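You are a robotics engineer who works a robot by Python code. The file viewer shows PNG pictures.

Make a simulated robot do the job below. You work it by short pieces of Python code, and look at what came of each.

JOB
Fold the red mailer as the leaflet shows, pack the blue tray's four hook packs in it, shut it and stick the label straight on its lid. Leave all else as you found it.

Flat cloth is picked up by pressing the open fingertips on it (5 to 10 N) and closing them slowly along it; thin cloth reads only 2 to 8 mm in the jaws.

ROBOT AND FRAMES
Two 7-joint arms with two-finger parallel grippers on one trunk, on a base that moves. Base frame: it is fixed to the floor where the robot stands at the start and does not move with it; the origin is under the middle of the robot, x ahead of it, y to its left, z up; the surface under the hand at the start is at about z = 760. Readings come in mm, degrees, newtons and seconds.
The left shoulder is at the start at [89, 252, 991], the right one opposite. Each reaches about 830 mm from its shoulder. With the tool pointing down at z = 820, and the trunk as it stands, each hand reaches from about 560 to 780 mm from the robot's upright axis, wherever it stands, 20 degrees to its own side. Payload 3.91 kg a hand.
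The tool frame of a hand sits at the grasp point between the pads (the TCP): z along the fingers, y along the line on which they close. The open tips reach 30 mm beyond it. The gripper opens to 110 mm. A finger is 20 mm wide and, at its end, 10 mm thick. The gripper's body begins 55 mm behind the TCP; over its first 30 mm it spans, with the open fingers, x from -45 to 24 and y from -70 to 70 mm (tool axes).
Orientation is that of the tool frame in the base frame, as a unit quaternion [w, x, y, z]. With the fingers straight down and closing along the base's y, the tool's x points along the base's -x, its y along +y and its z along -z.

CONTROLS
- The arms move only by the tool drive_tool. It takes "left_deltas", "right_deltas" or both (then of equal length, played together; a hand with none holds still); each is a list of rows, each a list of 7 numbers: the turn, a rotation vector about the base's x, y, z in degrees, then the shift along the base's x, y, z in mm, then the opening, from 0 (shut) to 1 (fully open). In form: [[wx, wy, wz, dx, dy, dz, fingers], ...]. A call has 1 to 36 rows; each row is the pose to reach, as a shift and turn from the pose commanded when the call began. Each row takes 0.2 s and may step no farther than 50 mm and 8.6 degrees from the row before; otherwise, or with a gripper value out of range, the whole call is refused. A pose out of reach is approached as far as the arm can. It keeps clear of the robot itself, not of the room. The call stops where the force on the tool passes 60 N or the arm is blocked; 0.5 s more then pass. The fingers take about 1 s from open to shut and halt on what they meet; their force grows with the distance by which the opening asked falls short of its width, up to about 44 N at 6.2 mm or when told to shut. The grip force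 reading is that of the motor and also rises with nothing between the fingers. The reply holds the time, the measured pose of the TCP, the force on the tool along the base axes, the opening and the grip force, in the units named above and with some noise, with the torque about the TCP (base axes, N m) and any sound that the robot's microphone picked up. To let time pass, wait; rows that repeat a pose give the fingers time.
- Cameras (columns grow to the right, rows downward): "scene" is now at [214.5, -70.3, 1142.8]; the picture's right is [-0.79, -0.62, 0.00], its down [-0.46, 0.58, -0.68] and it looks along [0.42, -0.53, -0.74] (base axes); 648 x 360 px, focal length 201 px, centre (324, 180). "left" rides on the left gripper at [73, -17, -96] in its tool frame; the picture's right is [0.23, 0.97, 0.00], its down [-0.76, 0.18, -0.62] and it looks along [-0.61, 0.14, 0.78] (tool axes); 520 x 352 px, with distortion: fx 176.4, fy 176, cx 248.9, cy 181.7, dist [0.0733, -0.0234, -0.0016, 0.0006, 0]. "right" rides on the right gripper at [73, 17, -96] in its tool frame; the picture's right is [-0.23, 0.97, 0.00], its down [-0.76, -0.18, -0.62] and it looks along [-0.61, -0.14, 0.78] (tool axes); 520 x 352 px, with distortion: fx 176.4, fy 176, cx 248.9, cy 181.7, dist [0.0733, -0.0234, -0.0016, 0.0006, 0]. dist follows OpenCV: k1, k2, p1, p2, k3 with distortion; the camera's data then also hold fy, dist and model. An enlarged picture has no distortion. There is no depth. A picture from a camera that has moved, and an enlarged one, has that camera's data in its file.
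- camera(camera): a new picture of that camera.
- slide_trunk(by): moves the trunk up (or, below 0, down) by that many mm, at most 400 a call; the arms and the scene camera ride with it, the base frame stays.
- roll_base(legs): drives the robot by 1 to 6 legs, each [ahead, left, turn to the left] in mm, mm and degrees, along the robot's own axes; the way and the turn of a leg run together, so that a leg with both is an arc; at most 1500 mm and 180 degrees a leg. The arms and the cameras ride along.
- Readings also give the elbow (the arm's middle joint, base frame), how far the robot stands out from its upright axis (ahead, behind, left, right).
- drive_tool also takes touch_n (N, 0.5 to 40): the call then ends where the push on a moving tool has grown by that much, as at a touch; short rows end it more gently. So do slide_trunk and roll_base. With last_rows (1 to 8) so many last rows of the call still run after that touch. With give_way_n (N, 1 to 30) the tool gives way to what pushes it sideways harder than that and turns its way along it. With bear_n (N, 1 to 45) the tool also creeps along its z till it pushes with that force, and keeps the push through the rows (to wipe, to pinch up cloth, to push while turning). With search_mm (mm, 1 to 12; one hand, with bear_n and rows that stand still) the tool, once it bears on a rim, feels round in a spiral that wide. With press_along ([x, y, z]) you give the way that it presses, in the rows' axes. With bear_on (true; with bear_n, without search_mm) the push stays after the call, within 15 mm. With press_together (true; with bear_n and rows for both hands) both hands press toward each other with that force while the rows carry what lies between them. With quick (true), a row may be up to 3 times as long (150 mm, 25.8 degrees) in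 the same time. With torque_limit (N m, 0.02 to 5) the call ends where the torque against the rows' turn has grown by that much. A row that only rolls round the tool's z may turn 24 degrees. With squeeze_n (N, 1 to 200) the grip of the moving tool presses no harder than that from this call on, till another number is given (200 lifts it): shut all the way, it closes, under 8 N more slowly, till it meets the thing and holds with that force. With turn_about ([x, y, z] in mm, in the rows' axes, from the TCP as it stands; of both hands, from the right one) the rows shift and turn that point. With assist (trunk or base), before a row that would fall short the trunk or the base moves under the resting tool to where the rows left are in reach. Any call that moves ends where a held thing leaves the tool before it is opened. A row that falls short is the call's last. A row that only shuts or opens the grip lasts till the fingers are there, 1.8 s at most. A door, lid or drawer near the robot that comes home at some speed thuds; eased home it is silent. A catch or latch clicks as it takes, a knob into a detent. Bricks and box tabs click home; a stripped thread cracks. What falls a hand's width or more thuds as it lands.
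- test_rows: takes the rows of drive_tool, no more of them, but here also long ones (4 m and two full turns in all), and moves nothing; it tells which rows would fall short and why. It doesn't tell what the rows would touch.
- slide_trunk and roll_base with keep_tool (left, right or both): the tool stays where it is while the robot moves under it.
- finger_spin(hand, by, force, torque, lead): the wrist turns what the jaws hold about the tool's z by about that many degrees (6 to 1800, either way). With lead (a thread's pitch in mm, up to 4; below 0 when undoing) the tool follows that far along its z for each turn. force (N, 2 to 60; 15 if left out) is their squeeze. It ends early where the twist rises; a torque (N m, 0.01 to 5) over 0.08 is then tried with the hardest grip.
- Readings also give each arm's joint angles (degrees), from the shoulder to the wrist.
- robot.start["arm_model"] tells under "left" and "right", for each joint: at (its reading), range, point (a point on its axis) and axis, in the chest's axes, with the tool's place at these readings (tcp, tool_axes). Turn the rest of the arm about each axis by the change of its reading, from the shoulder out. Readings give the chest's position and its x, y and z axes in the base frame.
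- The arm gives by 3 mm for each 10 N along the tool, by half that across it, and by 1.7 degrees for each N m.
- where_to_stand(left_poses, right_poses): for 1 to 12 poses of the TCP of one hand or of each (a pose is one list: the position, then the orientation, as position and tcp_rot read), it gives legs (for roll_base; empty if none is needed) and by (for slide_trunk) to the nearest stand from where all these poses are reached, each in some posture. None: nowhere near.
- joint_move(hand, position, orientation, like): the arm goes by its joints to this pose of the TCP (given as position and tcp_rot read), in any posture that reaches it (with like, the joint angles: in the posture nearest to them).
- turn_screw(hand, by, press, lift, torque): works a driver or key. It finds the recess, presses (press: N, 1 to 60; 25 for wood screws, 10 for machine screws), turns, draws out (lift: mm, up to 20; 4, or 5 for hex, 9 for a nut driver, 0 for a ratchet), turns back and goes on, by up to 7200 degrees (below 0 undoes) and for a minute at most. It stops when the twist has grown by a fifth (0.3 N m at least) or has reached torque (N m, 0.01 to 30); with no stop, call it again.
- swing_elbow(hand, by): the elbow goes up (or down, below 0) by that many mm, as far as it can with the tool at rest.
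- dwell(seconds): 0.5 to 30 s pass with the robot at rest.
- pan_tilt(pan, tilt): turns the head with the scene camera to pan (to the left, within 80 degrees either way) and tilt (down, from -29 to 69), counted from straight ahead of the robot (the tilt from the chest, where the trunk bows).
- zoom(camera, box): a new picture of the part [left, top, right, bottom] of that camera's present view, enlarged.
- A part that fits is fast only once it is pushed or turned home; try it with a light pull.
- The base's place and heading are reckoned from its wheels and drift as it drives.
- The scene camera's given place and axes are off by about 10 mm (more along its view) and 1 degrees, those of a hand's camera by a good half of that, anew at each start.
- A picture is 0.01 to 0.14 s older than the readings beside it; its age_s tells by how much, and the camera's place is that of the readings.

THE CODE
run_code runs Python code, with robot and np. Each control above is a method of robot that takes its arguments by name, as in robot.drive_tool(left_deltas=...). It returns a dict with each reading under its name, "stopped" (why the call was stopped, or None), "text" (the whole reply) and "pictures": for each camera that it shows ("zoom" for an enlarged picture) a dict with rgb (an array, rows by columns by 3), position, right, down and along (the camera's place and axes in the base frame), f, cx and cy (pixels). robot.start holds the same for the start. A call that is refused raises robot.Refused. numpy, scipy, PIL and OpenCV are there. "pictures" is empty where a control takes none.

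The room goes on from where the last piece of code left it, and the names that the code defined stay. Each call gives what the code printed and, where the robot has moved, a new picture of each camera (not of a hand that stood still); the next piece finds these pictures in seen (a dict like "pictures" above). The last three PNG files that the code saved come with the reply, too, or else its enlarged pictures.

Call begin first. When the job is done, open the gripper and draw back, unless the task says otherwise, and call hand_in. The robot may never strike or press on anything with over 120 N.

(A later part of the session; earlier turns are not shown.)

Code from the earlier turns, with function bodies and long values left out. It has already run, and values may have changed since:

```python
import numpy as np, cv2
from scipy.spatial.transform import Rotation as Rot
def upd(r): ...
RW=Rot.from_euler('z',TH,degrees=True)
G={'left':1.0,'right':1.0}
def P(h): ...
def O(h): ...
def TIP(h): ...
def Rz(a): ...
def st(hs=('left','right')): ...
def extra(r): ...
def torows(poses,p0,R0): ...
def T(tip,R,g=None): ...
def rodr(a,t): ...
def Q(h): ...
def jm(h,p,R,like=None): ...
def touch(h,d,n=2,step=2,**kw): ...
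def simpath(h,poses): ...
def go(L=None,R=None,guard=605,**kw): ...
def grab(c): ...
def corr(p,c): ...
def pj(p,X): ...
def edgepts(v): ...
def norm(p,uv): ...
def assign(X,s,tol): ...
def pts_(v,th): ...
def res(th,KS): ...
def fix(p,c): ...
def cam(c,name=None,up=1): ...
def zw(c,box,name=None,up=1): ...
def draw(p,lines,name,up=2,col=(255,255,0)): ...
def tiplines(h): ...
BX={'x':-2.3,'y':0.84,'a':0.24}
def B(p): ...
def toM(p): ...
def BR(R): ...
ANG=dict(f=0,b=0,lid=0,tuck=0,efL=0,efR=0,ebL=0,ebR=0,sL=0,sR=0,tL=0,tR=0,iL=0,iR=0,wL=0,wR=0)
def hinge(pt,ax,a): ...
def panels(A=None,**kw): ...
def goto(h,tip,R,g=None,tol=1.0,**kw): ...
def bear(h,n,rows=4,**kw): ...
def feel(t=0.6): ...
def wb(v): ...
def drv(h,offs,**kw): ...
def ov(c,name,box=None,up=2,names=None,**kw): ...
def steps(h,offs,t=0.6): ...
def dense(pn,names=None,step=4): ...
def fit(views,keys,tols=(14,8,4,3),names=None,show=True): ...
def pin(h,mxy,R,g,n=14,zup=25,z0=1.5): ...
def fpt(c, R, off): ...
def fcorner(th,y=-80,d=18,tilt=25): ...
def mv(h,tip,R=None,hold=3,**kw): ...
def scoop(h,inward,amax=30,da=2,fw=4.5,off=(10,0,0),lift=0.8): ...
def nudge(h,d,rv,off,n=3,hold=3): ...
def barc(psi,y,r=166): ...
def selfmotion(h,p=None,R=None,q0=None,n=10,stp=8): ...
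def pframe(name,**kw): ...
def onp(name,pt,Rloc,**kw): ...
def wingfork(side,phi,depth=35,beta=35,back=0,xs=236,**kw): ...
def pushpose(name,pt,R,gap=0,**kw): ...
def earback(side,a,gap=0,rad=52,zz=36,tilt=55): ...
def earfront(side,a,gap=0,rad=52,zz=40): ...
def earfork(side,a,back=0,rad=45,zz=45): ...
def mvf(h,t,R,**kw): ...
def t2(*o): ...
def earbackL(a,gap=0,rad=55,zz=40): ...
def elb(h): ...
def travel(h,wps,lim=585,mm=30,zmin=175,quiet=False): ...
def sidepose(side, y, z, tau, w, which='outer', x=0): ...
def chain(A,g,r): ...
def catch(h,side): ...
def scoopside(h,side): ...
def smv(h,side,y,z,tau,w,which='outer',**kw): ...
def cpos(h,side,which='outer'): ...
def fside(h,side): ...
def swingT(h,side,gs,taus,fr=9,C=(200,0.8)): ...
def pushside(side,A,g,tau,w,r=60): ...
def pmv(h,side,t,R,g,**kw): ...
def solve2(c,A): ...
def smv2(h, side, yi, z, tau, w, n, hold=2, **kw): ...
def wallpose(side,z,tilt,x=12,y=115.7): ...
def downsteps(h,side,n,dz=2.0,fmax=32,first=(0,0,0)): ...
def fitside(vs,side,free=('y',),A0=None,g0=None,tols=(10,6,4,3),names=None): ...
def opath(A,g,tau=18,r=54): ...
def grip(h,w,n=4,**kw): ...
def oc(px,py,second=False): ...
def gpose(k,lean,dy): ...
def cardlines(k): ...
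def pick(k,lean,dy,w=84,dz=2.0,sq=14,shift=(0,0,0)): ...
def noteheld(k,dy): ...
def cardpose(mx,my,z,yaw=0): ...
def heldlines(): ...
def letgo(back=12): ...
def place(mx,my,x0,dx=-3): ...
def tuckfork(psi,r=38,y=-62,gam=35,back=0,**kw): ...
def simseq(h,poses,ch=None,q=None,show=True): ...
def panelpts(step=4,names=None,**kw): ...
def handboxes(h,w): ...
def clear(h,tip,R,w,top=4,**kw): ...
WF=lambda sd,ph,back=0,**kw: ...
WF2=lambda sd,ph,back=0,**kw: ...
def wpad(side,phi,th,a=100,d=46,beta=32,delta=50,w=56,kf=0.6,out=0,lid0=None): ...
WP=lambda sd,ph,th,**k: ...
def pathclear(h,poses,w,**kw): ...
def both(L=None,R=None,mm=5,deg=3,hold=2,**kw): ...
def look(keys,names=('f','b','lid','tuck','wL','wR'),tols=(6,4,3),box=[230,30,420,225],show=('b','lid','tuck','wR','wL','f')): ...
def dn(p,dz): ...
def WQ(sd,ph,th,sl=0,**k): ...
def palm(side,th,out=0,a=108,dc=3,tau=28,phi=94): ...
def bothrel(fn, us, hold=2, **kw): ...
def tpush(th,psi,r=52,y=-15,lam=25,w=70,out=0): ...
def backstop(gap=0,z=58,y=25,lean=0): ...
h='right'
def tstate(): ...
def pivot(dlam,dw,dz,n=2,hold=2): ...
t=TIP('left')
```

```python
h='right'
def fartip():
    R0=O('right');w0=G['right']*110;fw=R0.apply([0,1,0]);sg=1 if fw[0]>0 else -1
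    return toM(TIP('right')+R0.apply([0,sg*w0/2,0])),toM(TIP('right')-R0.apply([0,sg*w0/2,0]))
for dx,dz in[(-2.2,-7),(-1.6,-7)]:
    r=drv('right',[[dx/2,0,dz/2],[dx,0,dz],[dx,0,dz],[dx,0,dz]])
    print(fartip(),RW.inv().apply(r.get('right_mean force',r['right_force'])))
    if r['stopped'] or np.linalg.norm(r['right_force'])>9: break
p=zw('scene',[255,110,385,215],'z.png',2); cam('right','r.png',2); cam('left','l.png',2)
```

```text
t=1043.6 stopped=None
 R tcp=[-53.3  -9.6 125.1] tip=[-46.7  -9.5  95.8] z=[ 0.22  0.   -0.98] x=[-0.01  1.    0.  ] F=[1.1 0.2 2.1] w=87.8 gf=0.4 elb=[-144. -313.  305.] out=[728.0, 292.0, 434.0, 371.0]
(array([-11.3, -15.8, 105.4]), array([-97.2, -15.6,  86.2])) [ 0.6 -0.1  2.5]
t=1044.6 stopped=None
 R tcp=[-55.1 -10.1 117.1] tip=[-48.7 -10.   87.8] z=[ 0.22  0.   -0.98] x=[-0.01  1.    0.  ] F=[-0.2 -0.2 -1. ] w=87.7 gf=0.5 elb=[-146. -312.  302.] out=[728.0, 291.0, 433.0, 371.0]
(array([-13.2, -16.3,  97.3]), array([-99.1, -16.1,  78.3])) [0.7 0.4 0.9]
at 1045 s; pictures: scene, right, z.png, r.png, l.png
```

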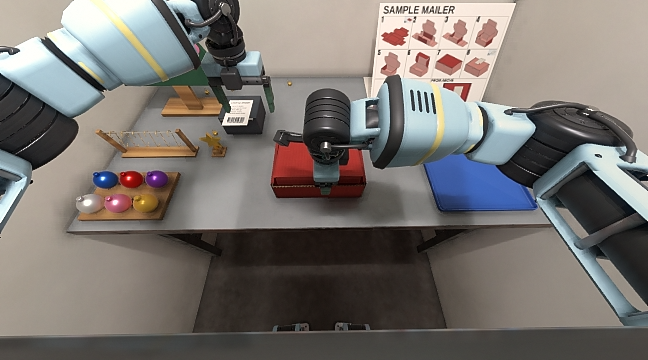

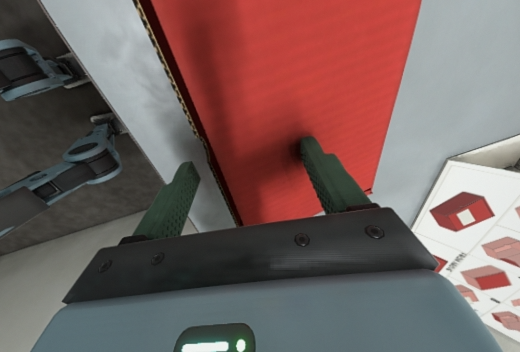

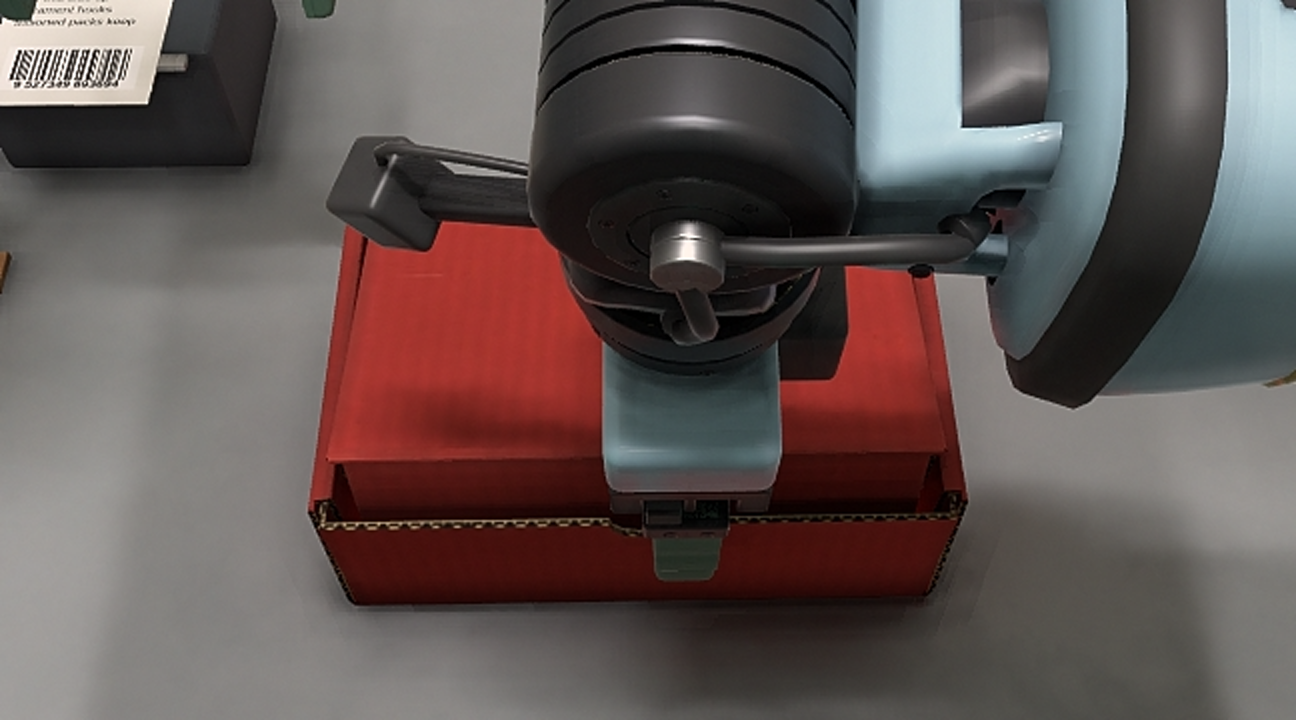

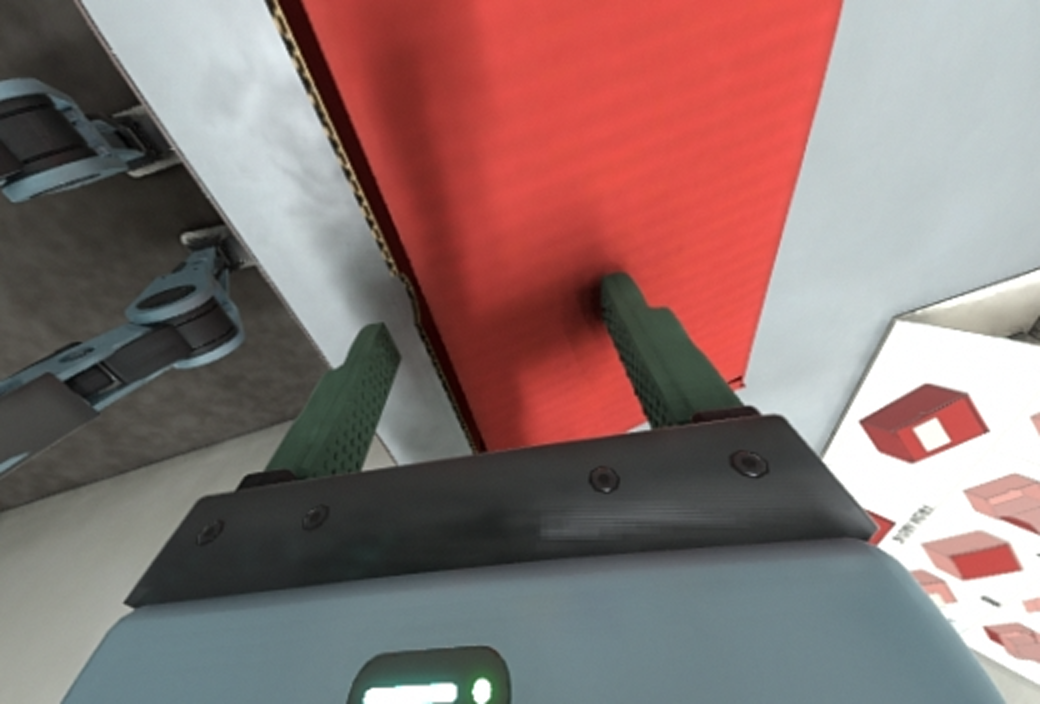

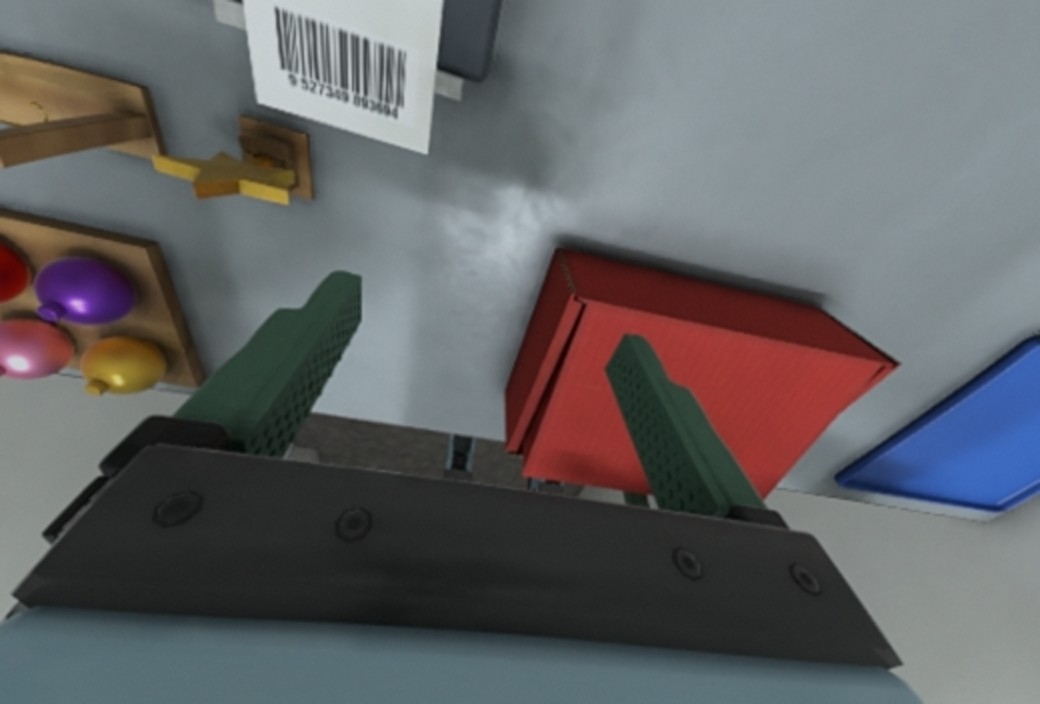

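```python
for dx,dz in[(-0.8,-6),(-0.3,-5),(0,-3.5)]:
    r=drv('right',[[dx/2,0,dz/2],[dx,0,dz],[dx,0,dz],[dx,0,dz],[dx,0,dz]])
    f_=RW.inv().apply(r.get('right_mean force',r['right_force']))
    print(fartip(),f_)
    if r['stopped'] or np.linalg.norm(f_)>7: break
p=zw('scene',[255,110,385,215],'z.png',2); cam('right','r.png',2); cam('left','l.png',2)
```

```text
t=1045.7 stopped=None
 R tcp=[-55.1 -10.  111.9] tip=[-48.6  -9.9  82.6] z=[ 0.22  0.   -0.98] x=[-0.  1.  0.] F=[-1.3  0.4  2.5] w=87.7 gf=0.4 elb=[-146. -315.  303.] out=[728.0, 291.0, 433.0, 371.0]
(array([-13.2, -16.3,  92.2]), array([-99.1, -15.9,  73.1])) [-0.7 -0.3  2.2]
t=1046.8 stopped=None
 R tcp=[-56.2 -10.3 106.3] tip=[-49.7 -10.2  77. ] z=[ 0.22  0.   -0.98] x=[-0.01  1.    0.  ] F=[0.2 0.4 1.3] w=87.8 gf=0.7 elb=[-147. -315.  297.] out=[728.0, 291.0, 433.0, 370.0]
(array([-14.2, -16.5,  86.6]), array([-100.1,  -16.3,   67.4])) [0.7 0.1 1.8]
t=1047.9 stopped=None
 R tcp=[-55.8  -8.7 102.6] tip=[-49.4  -8.7  73.3] z=[ 0.22  0.   -0.98] x=[-0.  1. -0.] F=[-0.5  0.   2.1] w=87.7 gf=0.0 elb=[-147. -315.  294.] out=[728.0, 291.0, 433.0, 369.0]
(array([-13.9, -15.1,  82.8]), array([-99.8, -14.8,  63.8])) [-0.2 -0.8  1.6]
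at 1048 s; pictures: scene, right, z.png, r.png, l.png
```

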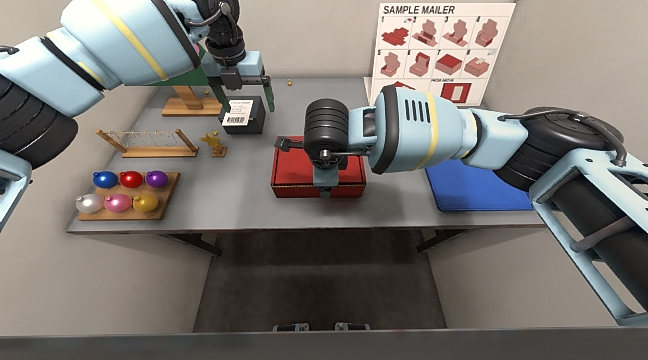

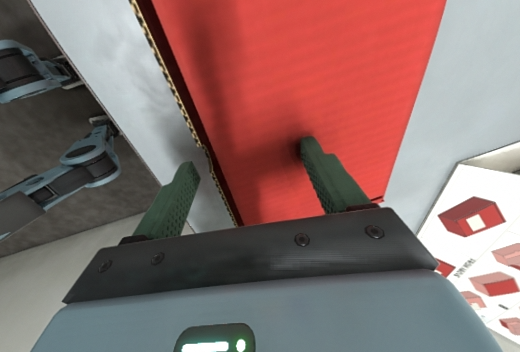

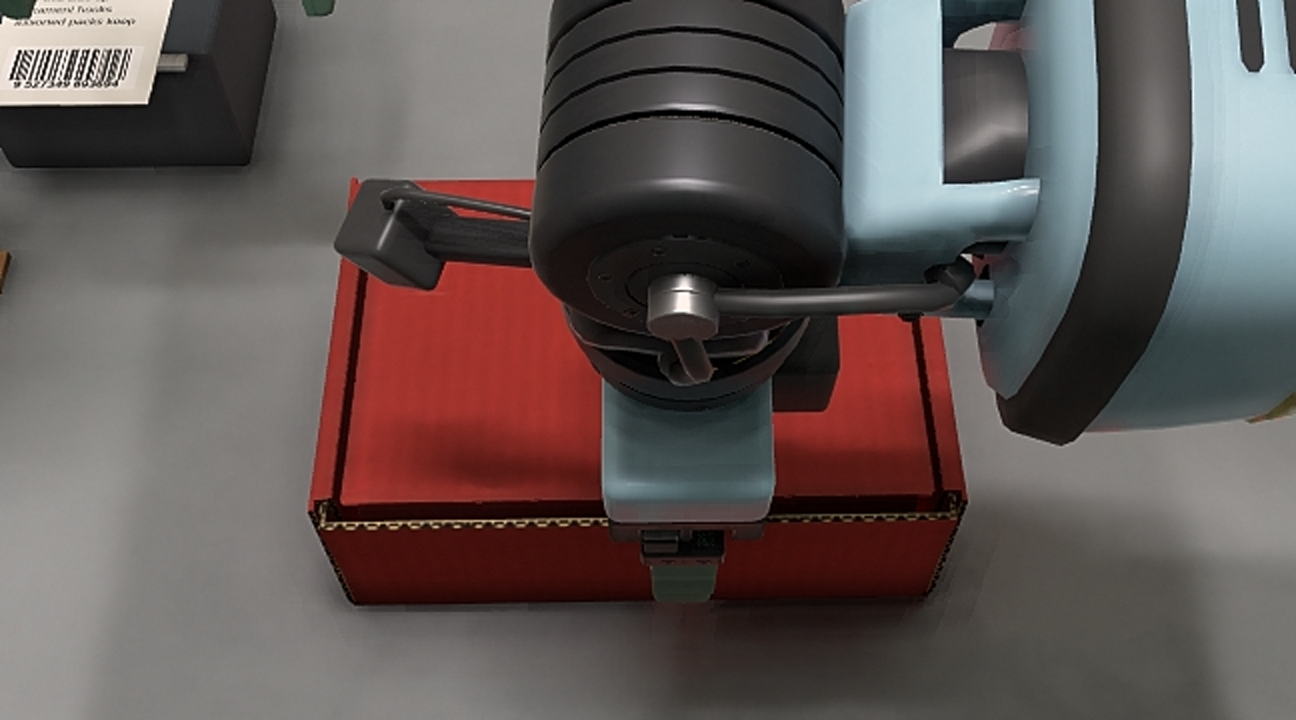

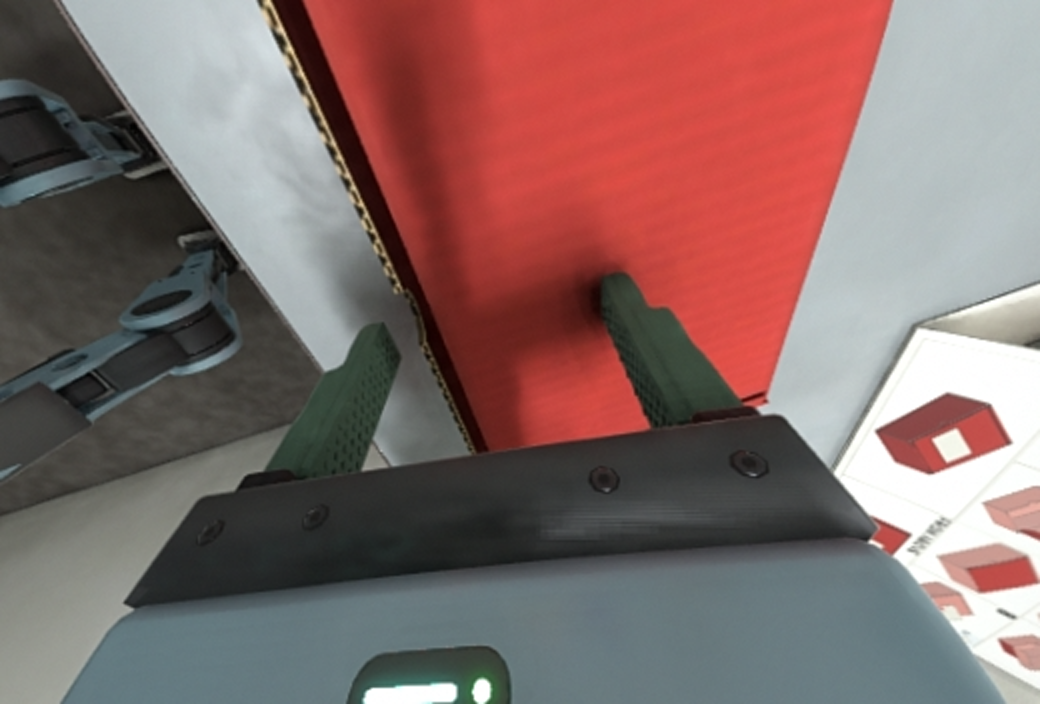

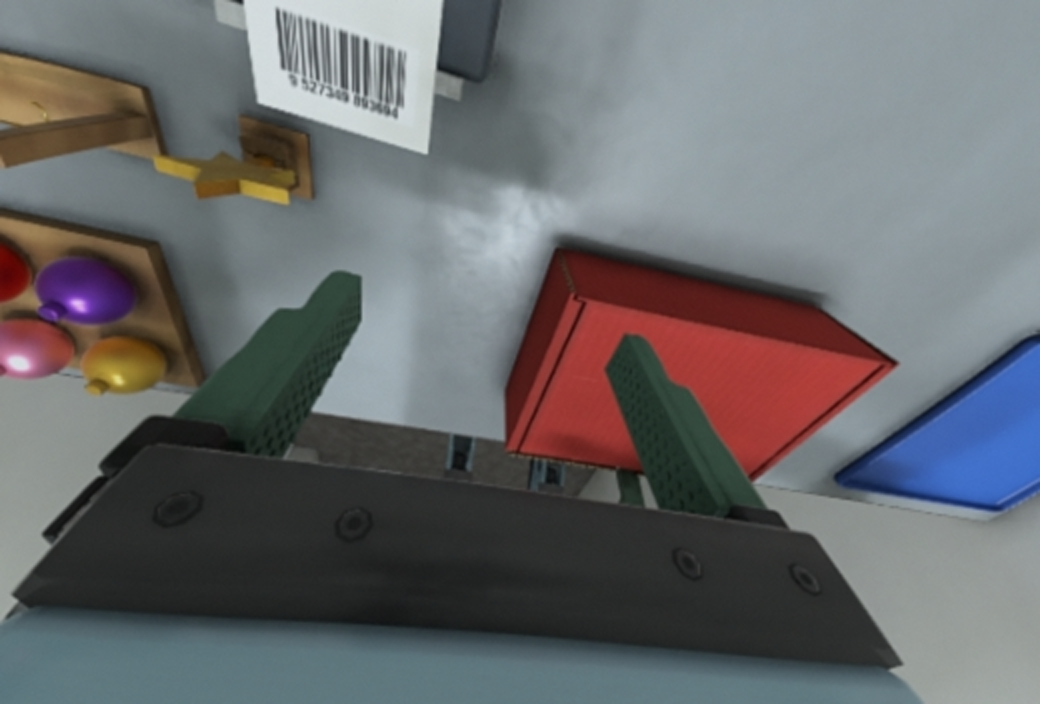

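```python
for dx,dz in[(0,-1.5),(0,-1.5),(0,-1.5)]:
    r=drv('right',[[dx/2,0,dz/2],[dx,0,dz],[dx,0,dz],[dx,0,dz],[dx,0,dz],[dx,0,dz]])
    f_=RW.inv().apply(r.get('right_mean force',r['right_force']))
    print(fartip(),f_,r.get('sound'))
    if r['stopped'] or np.linalg.norm(f_)>4.5: break
print(r['text'])
p=zw('scene',[255,110,385,215],'z.png',2); cam('right','r.png',2); q_=zw('left',[230,100,470,260],'l.png',2)
```

```text
t=1049.2 stopped=None
 R tcp=[-55.9  -9.3 102.2] tip=[-49.4  -9.2  72.9] z=[ 0.22  0.   -0.98] x=[-0.01  1.    0.  ] F=[-0.   1.4  2.4] w=87.7 gf=0.1 elb=[-145. -313.  301.] out=[728.0, 291.0, 433.0, 370.0]
(array([-14. , -15.4,  82.5]), array([-99.9, -15.3,  63.3])) [0.1 0.9 1.7] None
t=1050.5 stopped=None
 R tcp=[-56.5  -9.8 100.2] tip=[-50.   -9.7  70.9] z=[ 0.22  0.   -0.98] x=[-0.01  1.    0.  ] F=[-0.5  1.3  1.1] w=87.7 gf=0.3 elb=[-147. -314.  296.] out=[728.0, 291.0, 433.0, 370.0]
(array([-14.6, -16. ,  80.4]), array([-100.5,  -15.8,   61.4])) [-0.2  0.8  1.2] None
t=1051.8 stopped=None
 R tcp=[-56.5  -9.5  98.4] tip=[-50.   -9.3  69.1] z=[ 0.22  0.   -0.98] x=[-0.01  1.    0.  ] F=[ 0.3 -0.2  2. ] w=87.7 gf=0.7 elb=[-146. -315.  293.] out=[728.0, 291.0, 433.0, 370.0]
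(array([-14.6, -15.7,  78.7]), array([-100.4,  -15.5,   59.5])) [-0.4  0.2  2.4] None
time: 1051.8
left_position: [599.3, -237.8, 952.3]
left_tcp_rot: [-0.001, 0.998, -0.067, 0.0]
left_force: [0.0, -0.5, -0.1]
left_mean force: [-0.07, 0.12, 0.2]
left_wrist_torque: [-0.03, 0.02, -0.01]
left_width: 100.6
left_finger_force: 0.1
left_joint angles: [112.8, 23.8, -81.1, 66.4, -96.4, 95.1, 42.6]
left_elbow: [382.4, -22.7, 1119.3]
right_position: [417.7, -402.2, 858.4]
right_tcp_rot: [0.082, 0.75, 0.652, 0.073]
right_force: [0.3, -0.2, 2.0]
right_mean force: [-0.35, 0.3, 2.38]
right_wrist_torque: [-0.01, -0.13, 0.01]
right_width: 87.7
right_finger_force: 0.7
right_joint angles: [102.4, 16.5, -89.5, 102.8, -116.8, 88.6, -3.7]
right_elbow: [284.9, -691.1, 1052.8]
right joints allow a turn about the tool's z of: [200.0, -170.0]
trunk travel left (down, up): [-399.0, 115.0]
robot x, y, heading: [-45.1, -321.6, -8.2]
stands out: [728.0, 291.0, 433.0, 370.0]
chest position: [0.4, -329.3, 1144.6]
chest axes: [[0.8828, -0.1287, -0.4518], [0.1443, 0.9895, 0.0], [0.4471, -0.0652, 0.8921]]
head pan, tilt: [0.0, 60.0]
stops so far: 1
at 1052 s; pictures: scene, right, z.png, r.png, l.png
```

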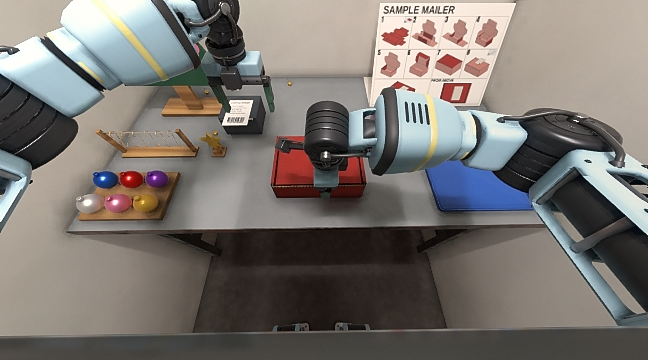

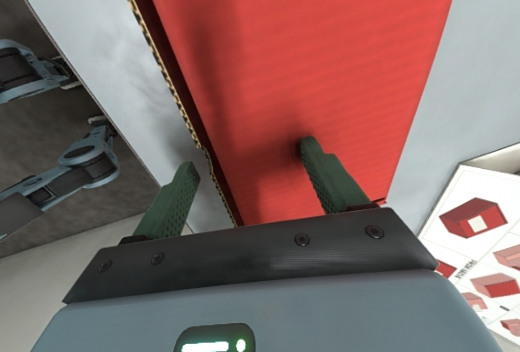

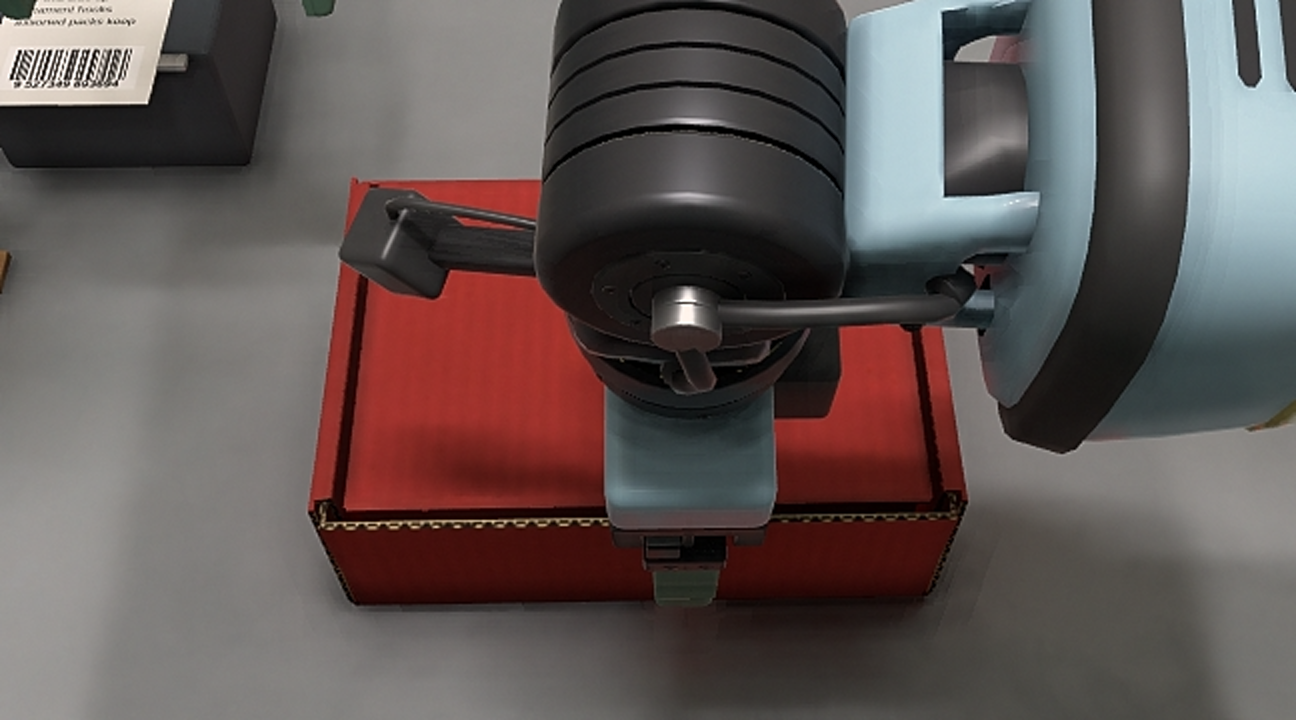

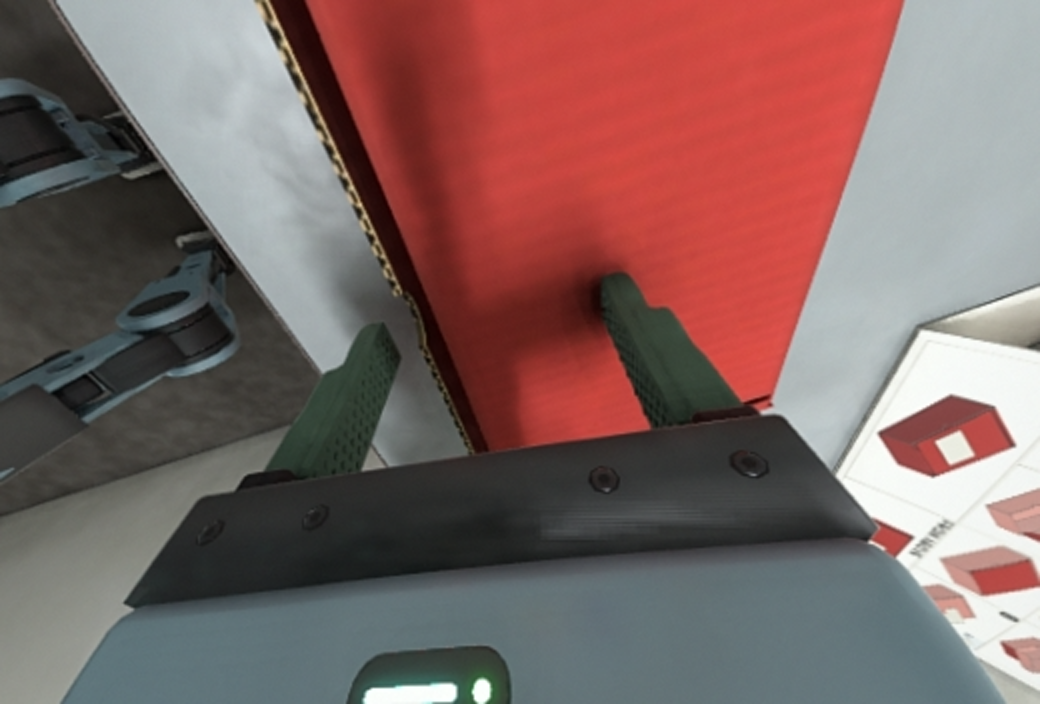

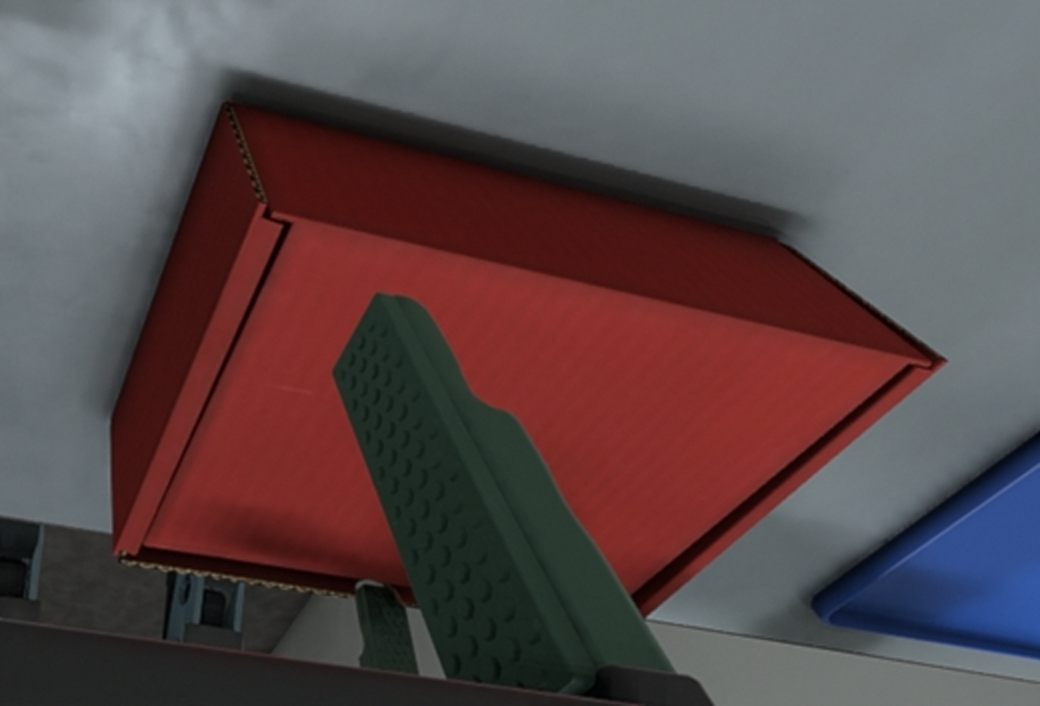

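```python
B0=dict(BX);A0=dict(ANG)
ANG.update(lid=91,tuck=87,f=86)
vs=look(['x','y','a'],names=('f','b','lid'),tols=(4,3,2),show=('b','lid','f'))
print(BX,B0,ANG)
t,R,g=backstop(gap=4,z=58,y=45)
print(t,simseq('left',[('a',(t+[0,0,70],R)),('b',(t,R))]))
```

```text
{'x': 6.9, 'y': 9.1, 'a': 0.5} n 333 med 0.12
{'x': 6.880679091616714, 'y': 9.141503512561352, 'a': 0.49671308221278127} {'x': 7.4, 'y': 6.630517840239487, 'a': 0.41821650312153186} {'f': 86, 'b': 90.5, 'lid': 91, 'tuck': 87, 'efL': 90, 'efR': 91, 'ebL': 88, 'ebR': 86.5, 'sL': 89, 'sR': 89, 'tL': 90, 'tR': 90, 'iL': 90, 'iR': 90, 'wL': 88, 'wR': 88}
  a q [111.   6. -83.  54. -99.  92.  48.] m 20 e 0 out 421 elb [-129.  260.  344.] wr [101.  55. 348.]
  b q [ 105.    5.  -85.   50. -101.   85.   46.] m 26 e 0 out 330 elb [-135.  251.  310.] wr [101.  55. 278.]
[101.3  55.   58. ] None
at 1052 s; pictures: a.png, b.png, c.png
```

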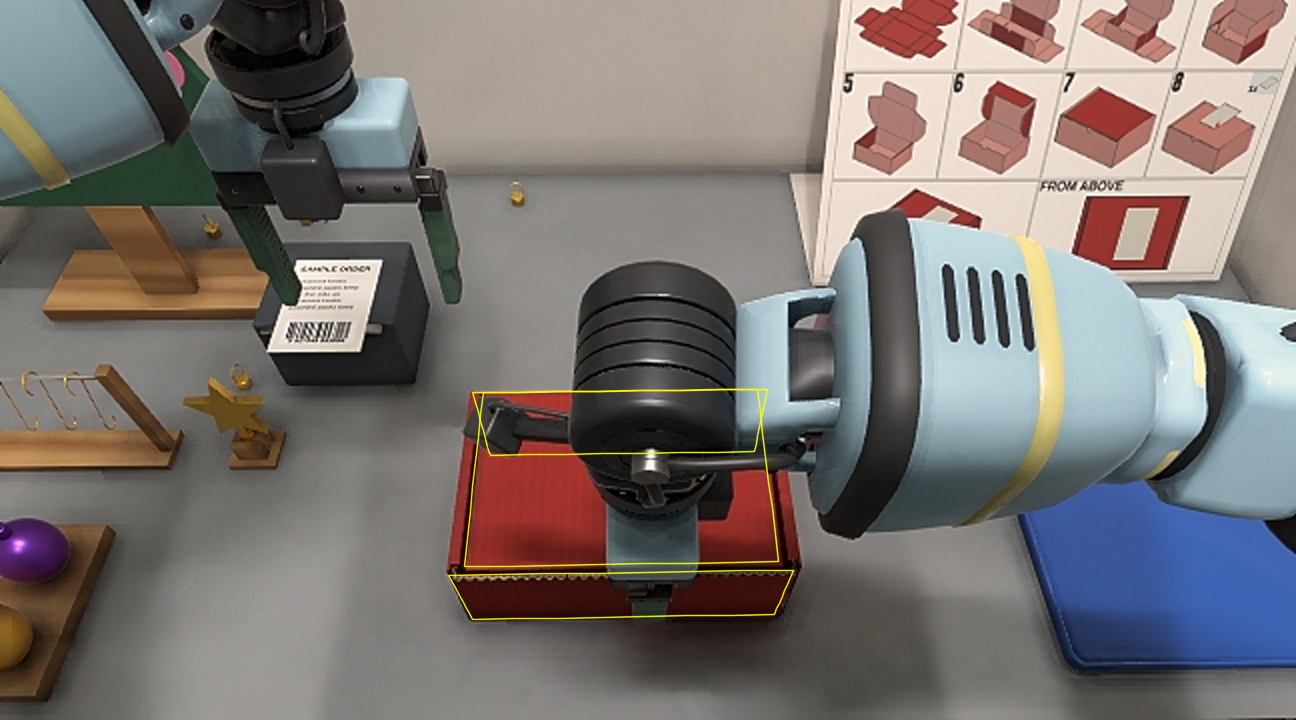

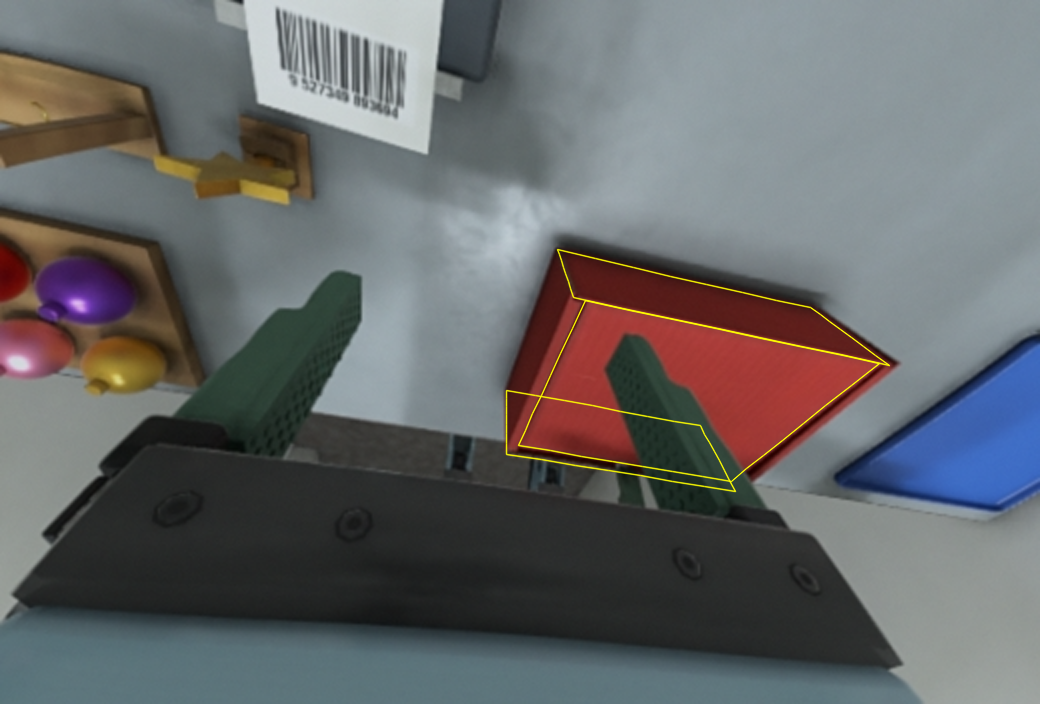

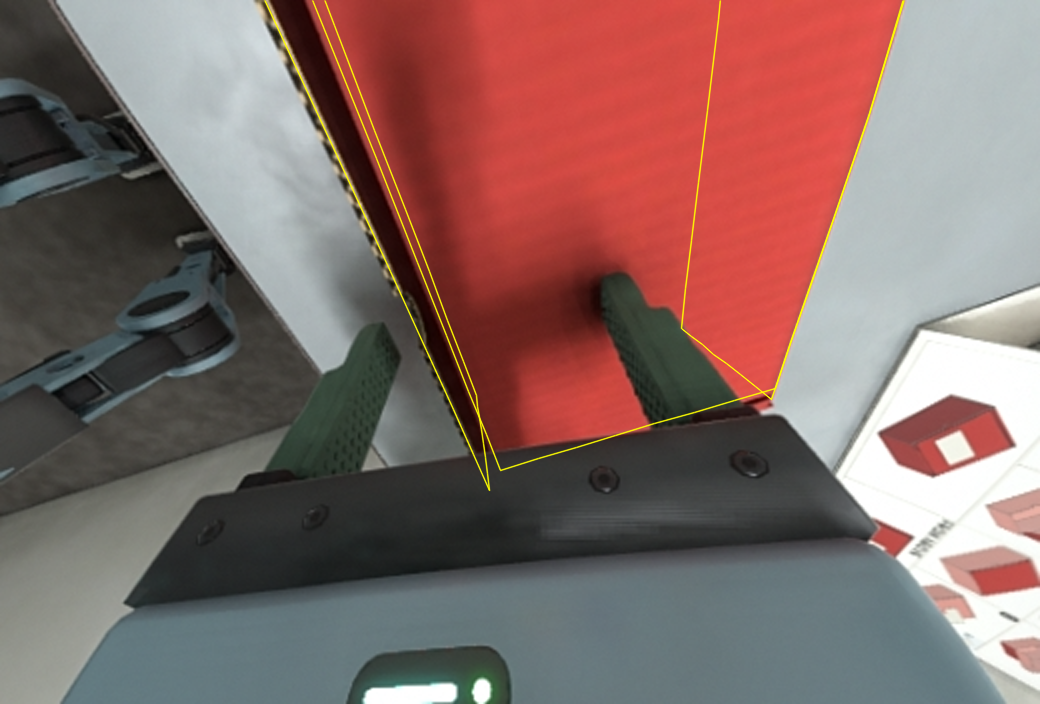

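```python
BX.update(x=7.0,y=7.0,a=0.45)
t,R,g=backstop(gap=4,z=58,y=25)
travel('left',[T(t+[4,0,70],R,g)])
goto('left',t+[2,0,35],R,g,mm=15)
r=mv('left',t,R,mm=6)
r=touch('left',[-6,0,0],n=1.0,step=1)
print(toM(TIP('left')))
cam('scene','s.png',2);cam('left','l.png',2)
```

```text
t=1054.0 stopped=None
 L tcp=[103.9  33.4 157.6] tip=[103.9  33.5 127.6] z=[-0.  0. -1.] x=[ 1.    0.01 -0.  ] F=[0.8 0.2 0.4] w=100.6 gf=0.1 elb=[-130.  232.  347.] out=[732.0, 291.0, 310.0, 370.0]
t=1055.6 stopped=None
 L tcp=[103.4  32.2 122.1] tip=[103.5  32.2  92.1] z=[ 0.  0. -1.] x=[1.   0.01 0.  ] F=[ 0.7 -1.  -0.2] w=100.6 gf=0.2 elb=[-134.  227.  324.] out=[732.0, 291.0, 309.0, 370.0]
tip [100.   34.3  58.4] F [0.1 0.1 0.2] other [0.2 0.1 2.2] None
t=1059.1 stopped=None
 L tcp=[96.3 33.3 88. ] tip=[96.4 33.1 58. ] z=[ 0.   -0.01 -1.  ] x=[1.   0.01 0.  ] F=[0.7 0.7 0.3] w=100.6 gf=0.0 elb=[-136.  239.  307.] out=[724.0, 291.0, 311.0, 370.0]
[89.6 25.4 58. ]
at 1059 s; pictures: scene, left, s.png, l.png
```

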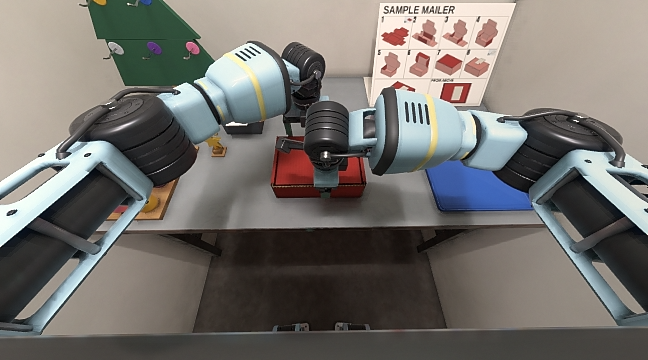

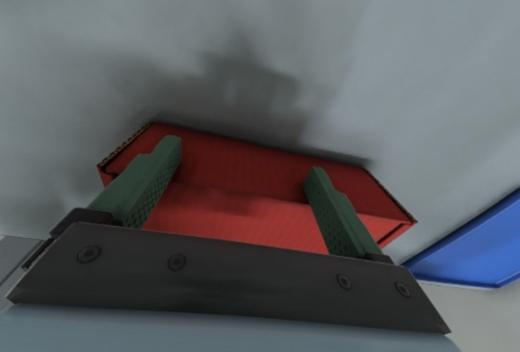

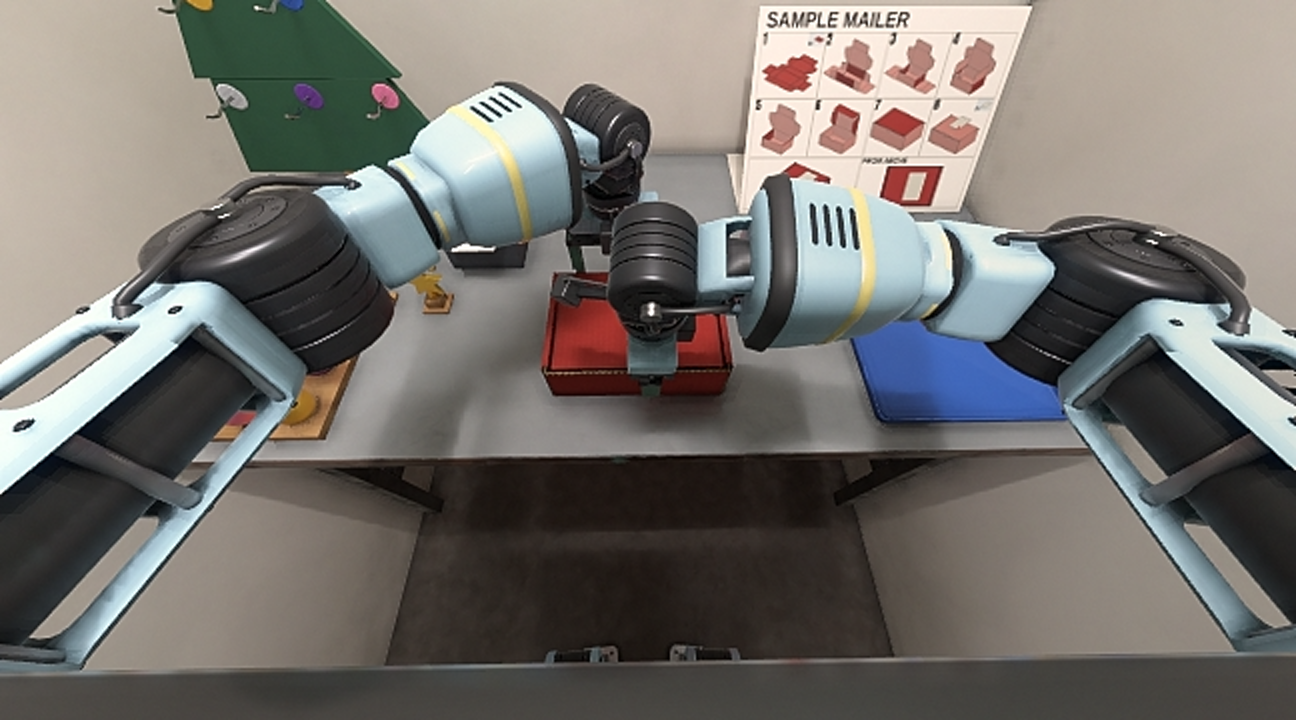

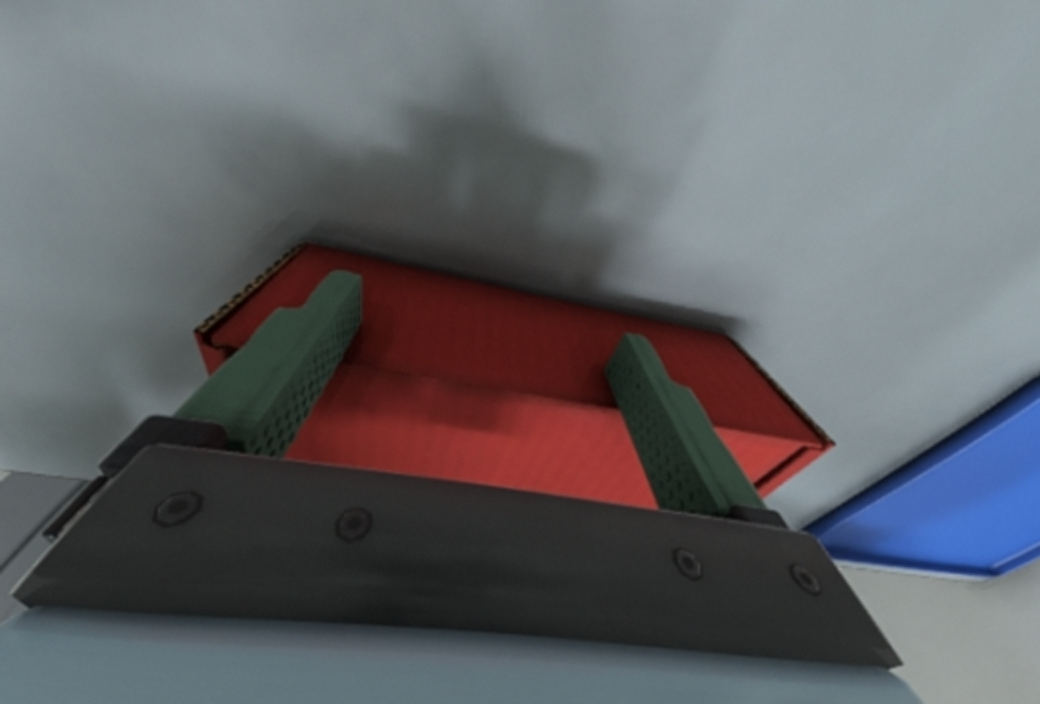

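```python
h='right'
pivot(0,-12,0.8,n=4,hold=3)
for i in range(3):
    pivot(0,-3.3,0.3,n=2,hold=4)
    r=robot.dwell(seconds=0.5);upd(r)
    fr=RW.inv().apply(r['right_mean force']);fl=RW.inv().apply(r['left_mean force'])
    print(fr,fl,r['right_width'],r['right_finger_force'])
    if abs(fl[0])>5: break
p=zw('scene',[255,110,385,215],'z.png',2); cam('right','r.png',2)
```

```text
far [-13.3 -15.9  79.3] near [-87.6 -15.6  62.9] [ 0.5 -0.8  1. ] None
far [-13.3 -17.4  78.2] near [-84.3 -17.1  62.8] [-1.4 -0.1  0.7] None
[-0.7  0.4  0. ] [-0.   0.1 -0.1] 73.2 0.4
far [-13.7 -17.1  79.3] near [-81.5 -16.9  64.5] [-1.7 -0.8  0.5] None
[-2.  -0.9  0.5] [ 1.4 -0.2  0.4] 69.2 0.4
far [-14.1 -16.7  78.5] near [-78.8 -16.7  64.6] [-3.7 -0.6 -0.8] None
[-3.4 -0.5 -0.7] [ 3.2 -0.1 -0.2] 67.0 1.0
at 1066 s; pictures: scene, right, z.png, r.png
```

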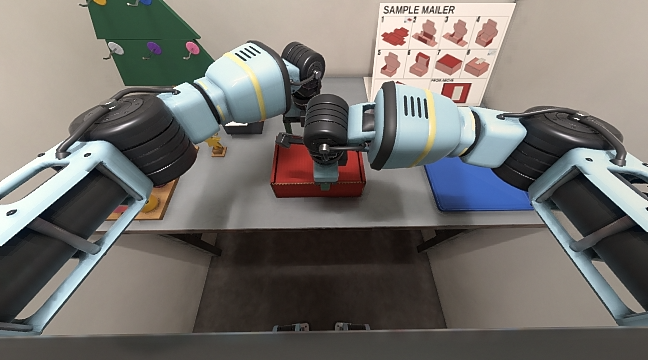

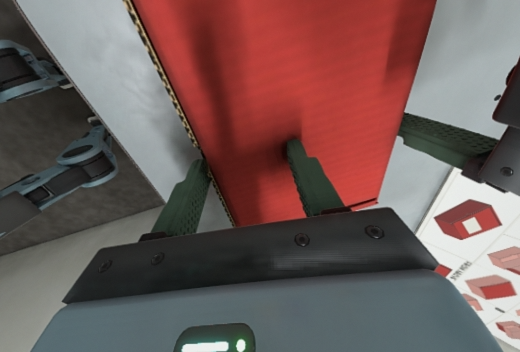

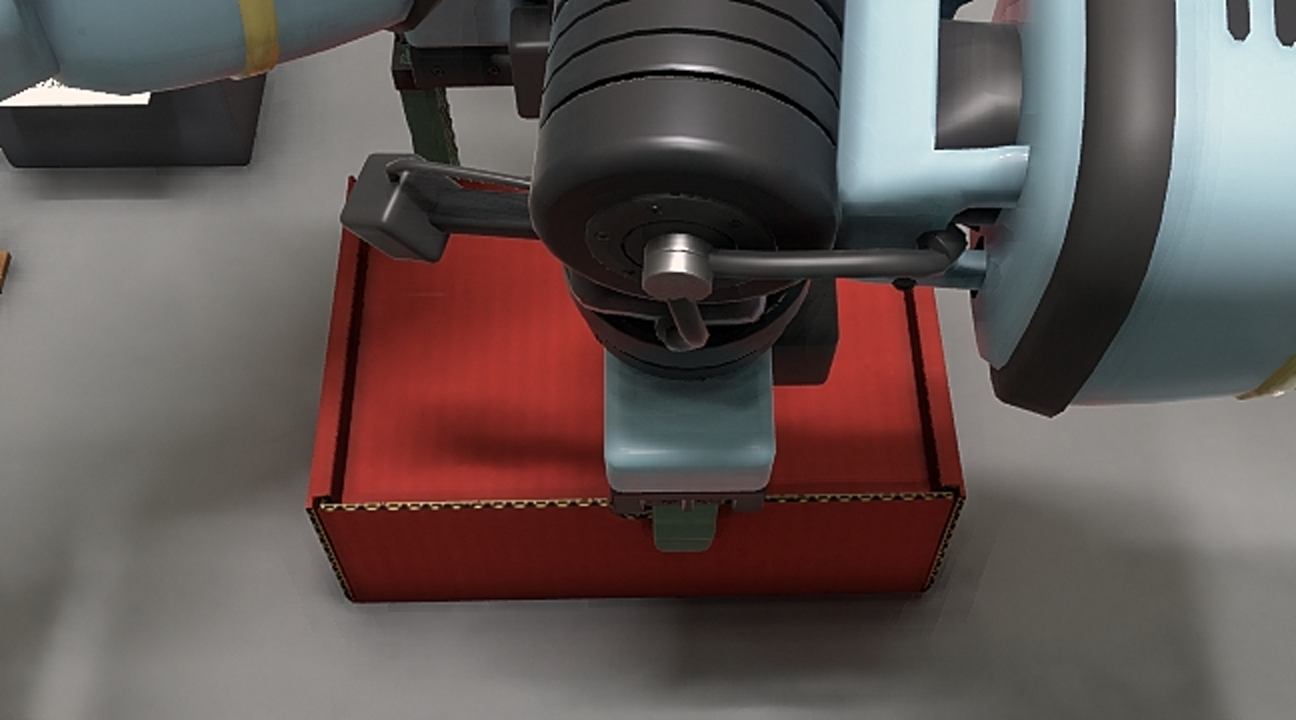

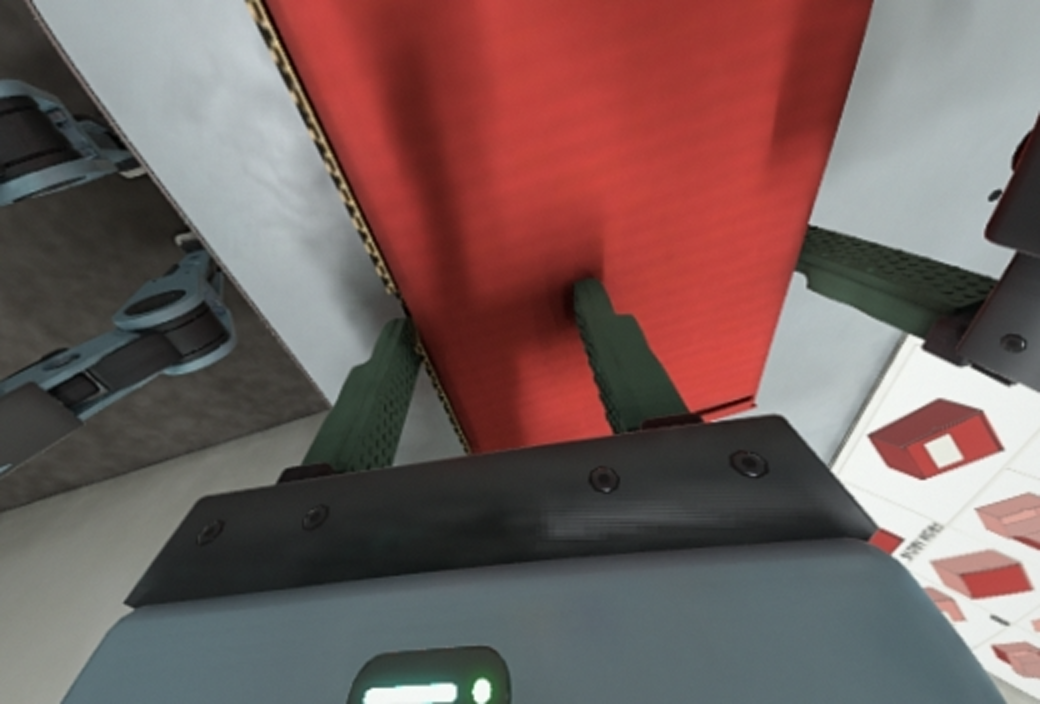

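```python
pivot(0,12,0,n=6,hold=3)
cam('right','r1.png',2)
r=drv('right',[[0,0,2],[0,0,4],[0,0,6],[0,0,8],[0,0,10],[0,0,12],[0,0,12],[0,0,12],[0,0,12]])
print(fartip(),RW.inv().apply(r.get('right_mean force',r['right_force'])))
p=zw('scene',[255,110,385,215],'z.png',2); cam('right','r.png',2)
```

```text
far [-13.1 -15.3  79.6] near [-89.5 -15.2  63.2] [ 0.1  0.2 -0.1] None
t=1070.0 stopped=None
 R tcp=[-51.9  -9.3 113.5] tip=[-45.6  -9.3  84.2] z=[ 0.21  0.   -0.98] x=[-0.01  1.   -0.  ] F=[-0.1  0.4 -0.4] w=77.7 gf=0.1 elb=[-143. -314.  302.] out=[724.0, 291.0, 311.0, 369.0]
(array([-14.5, -15.9,  92.4]), array([-90.9, -15.8,  76. ])) [-0.5 -0.2  0.3]
at 1070 s; pictures: scene, right, r1.png, z.png, r.png
```

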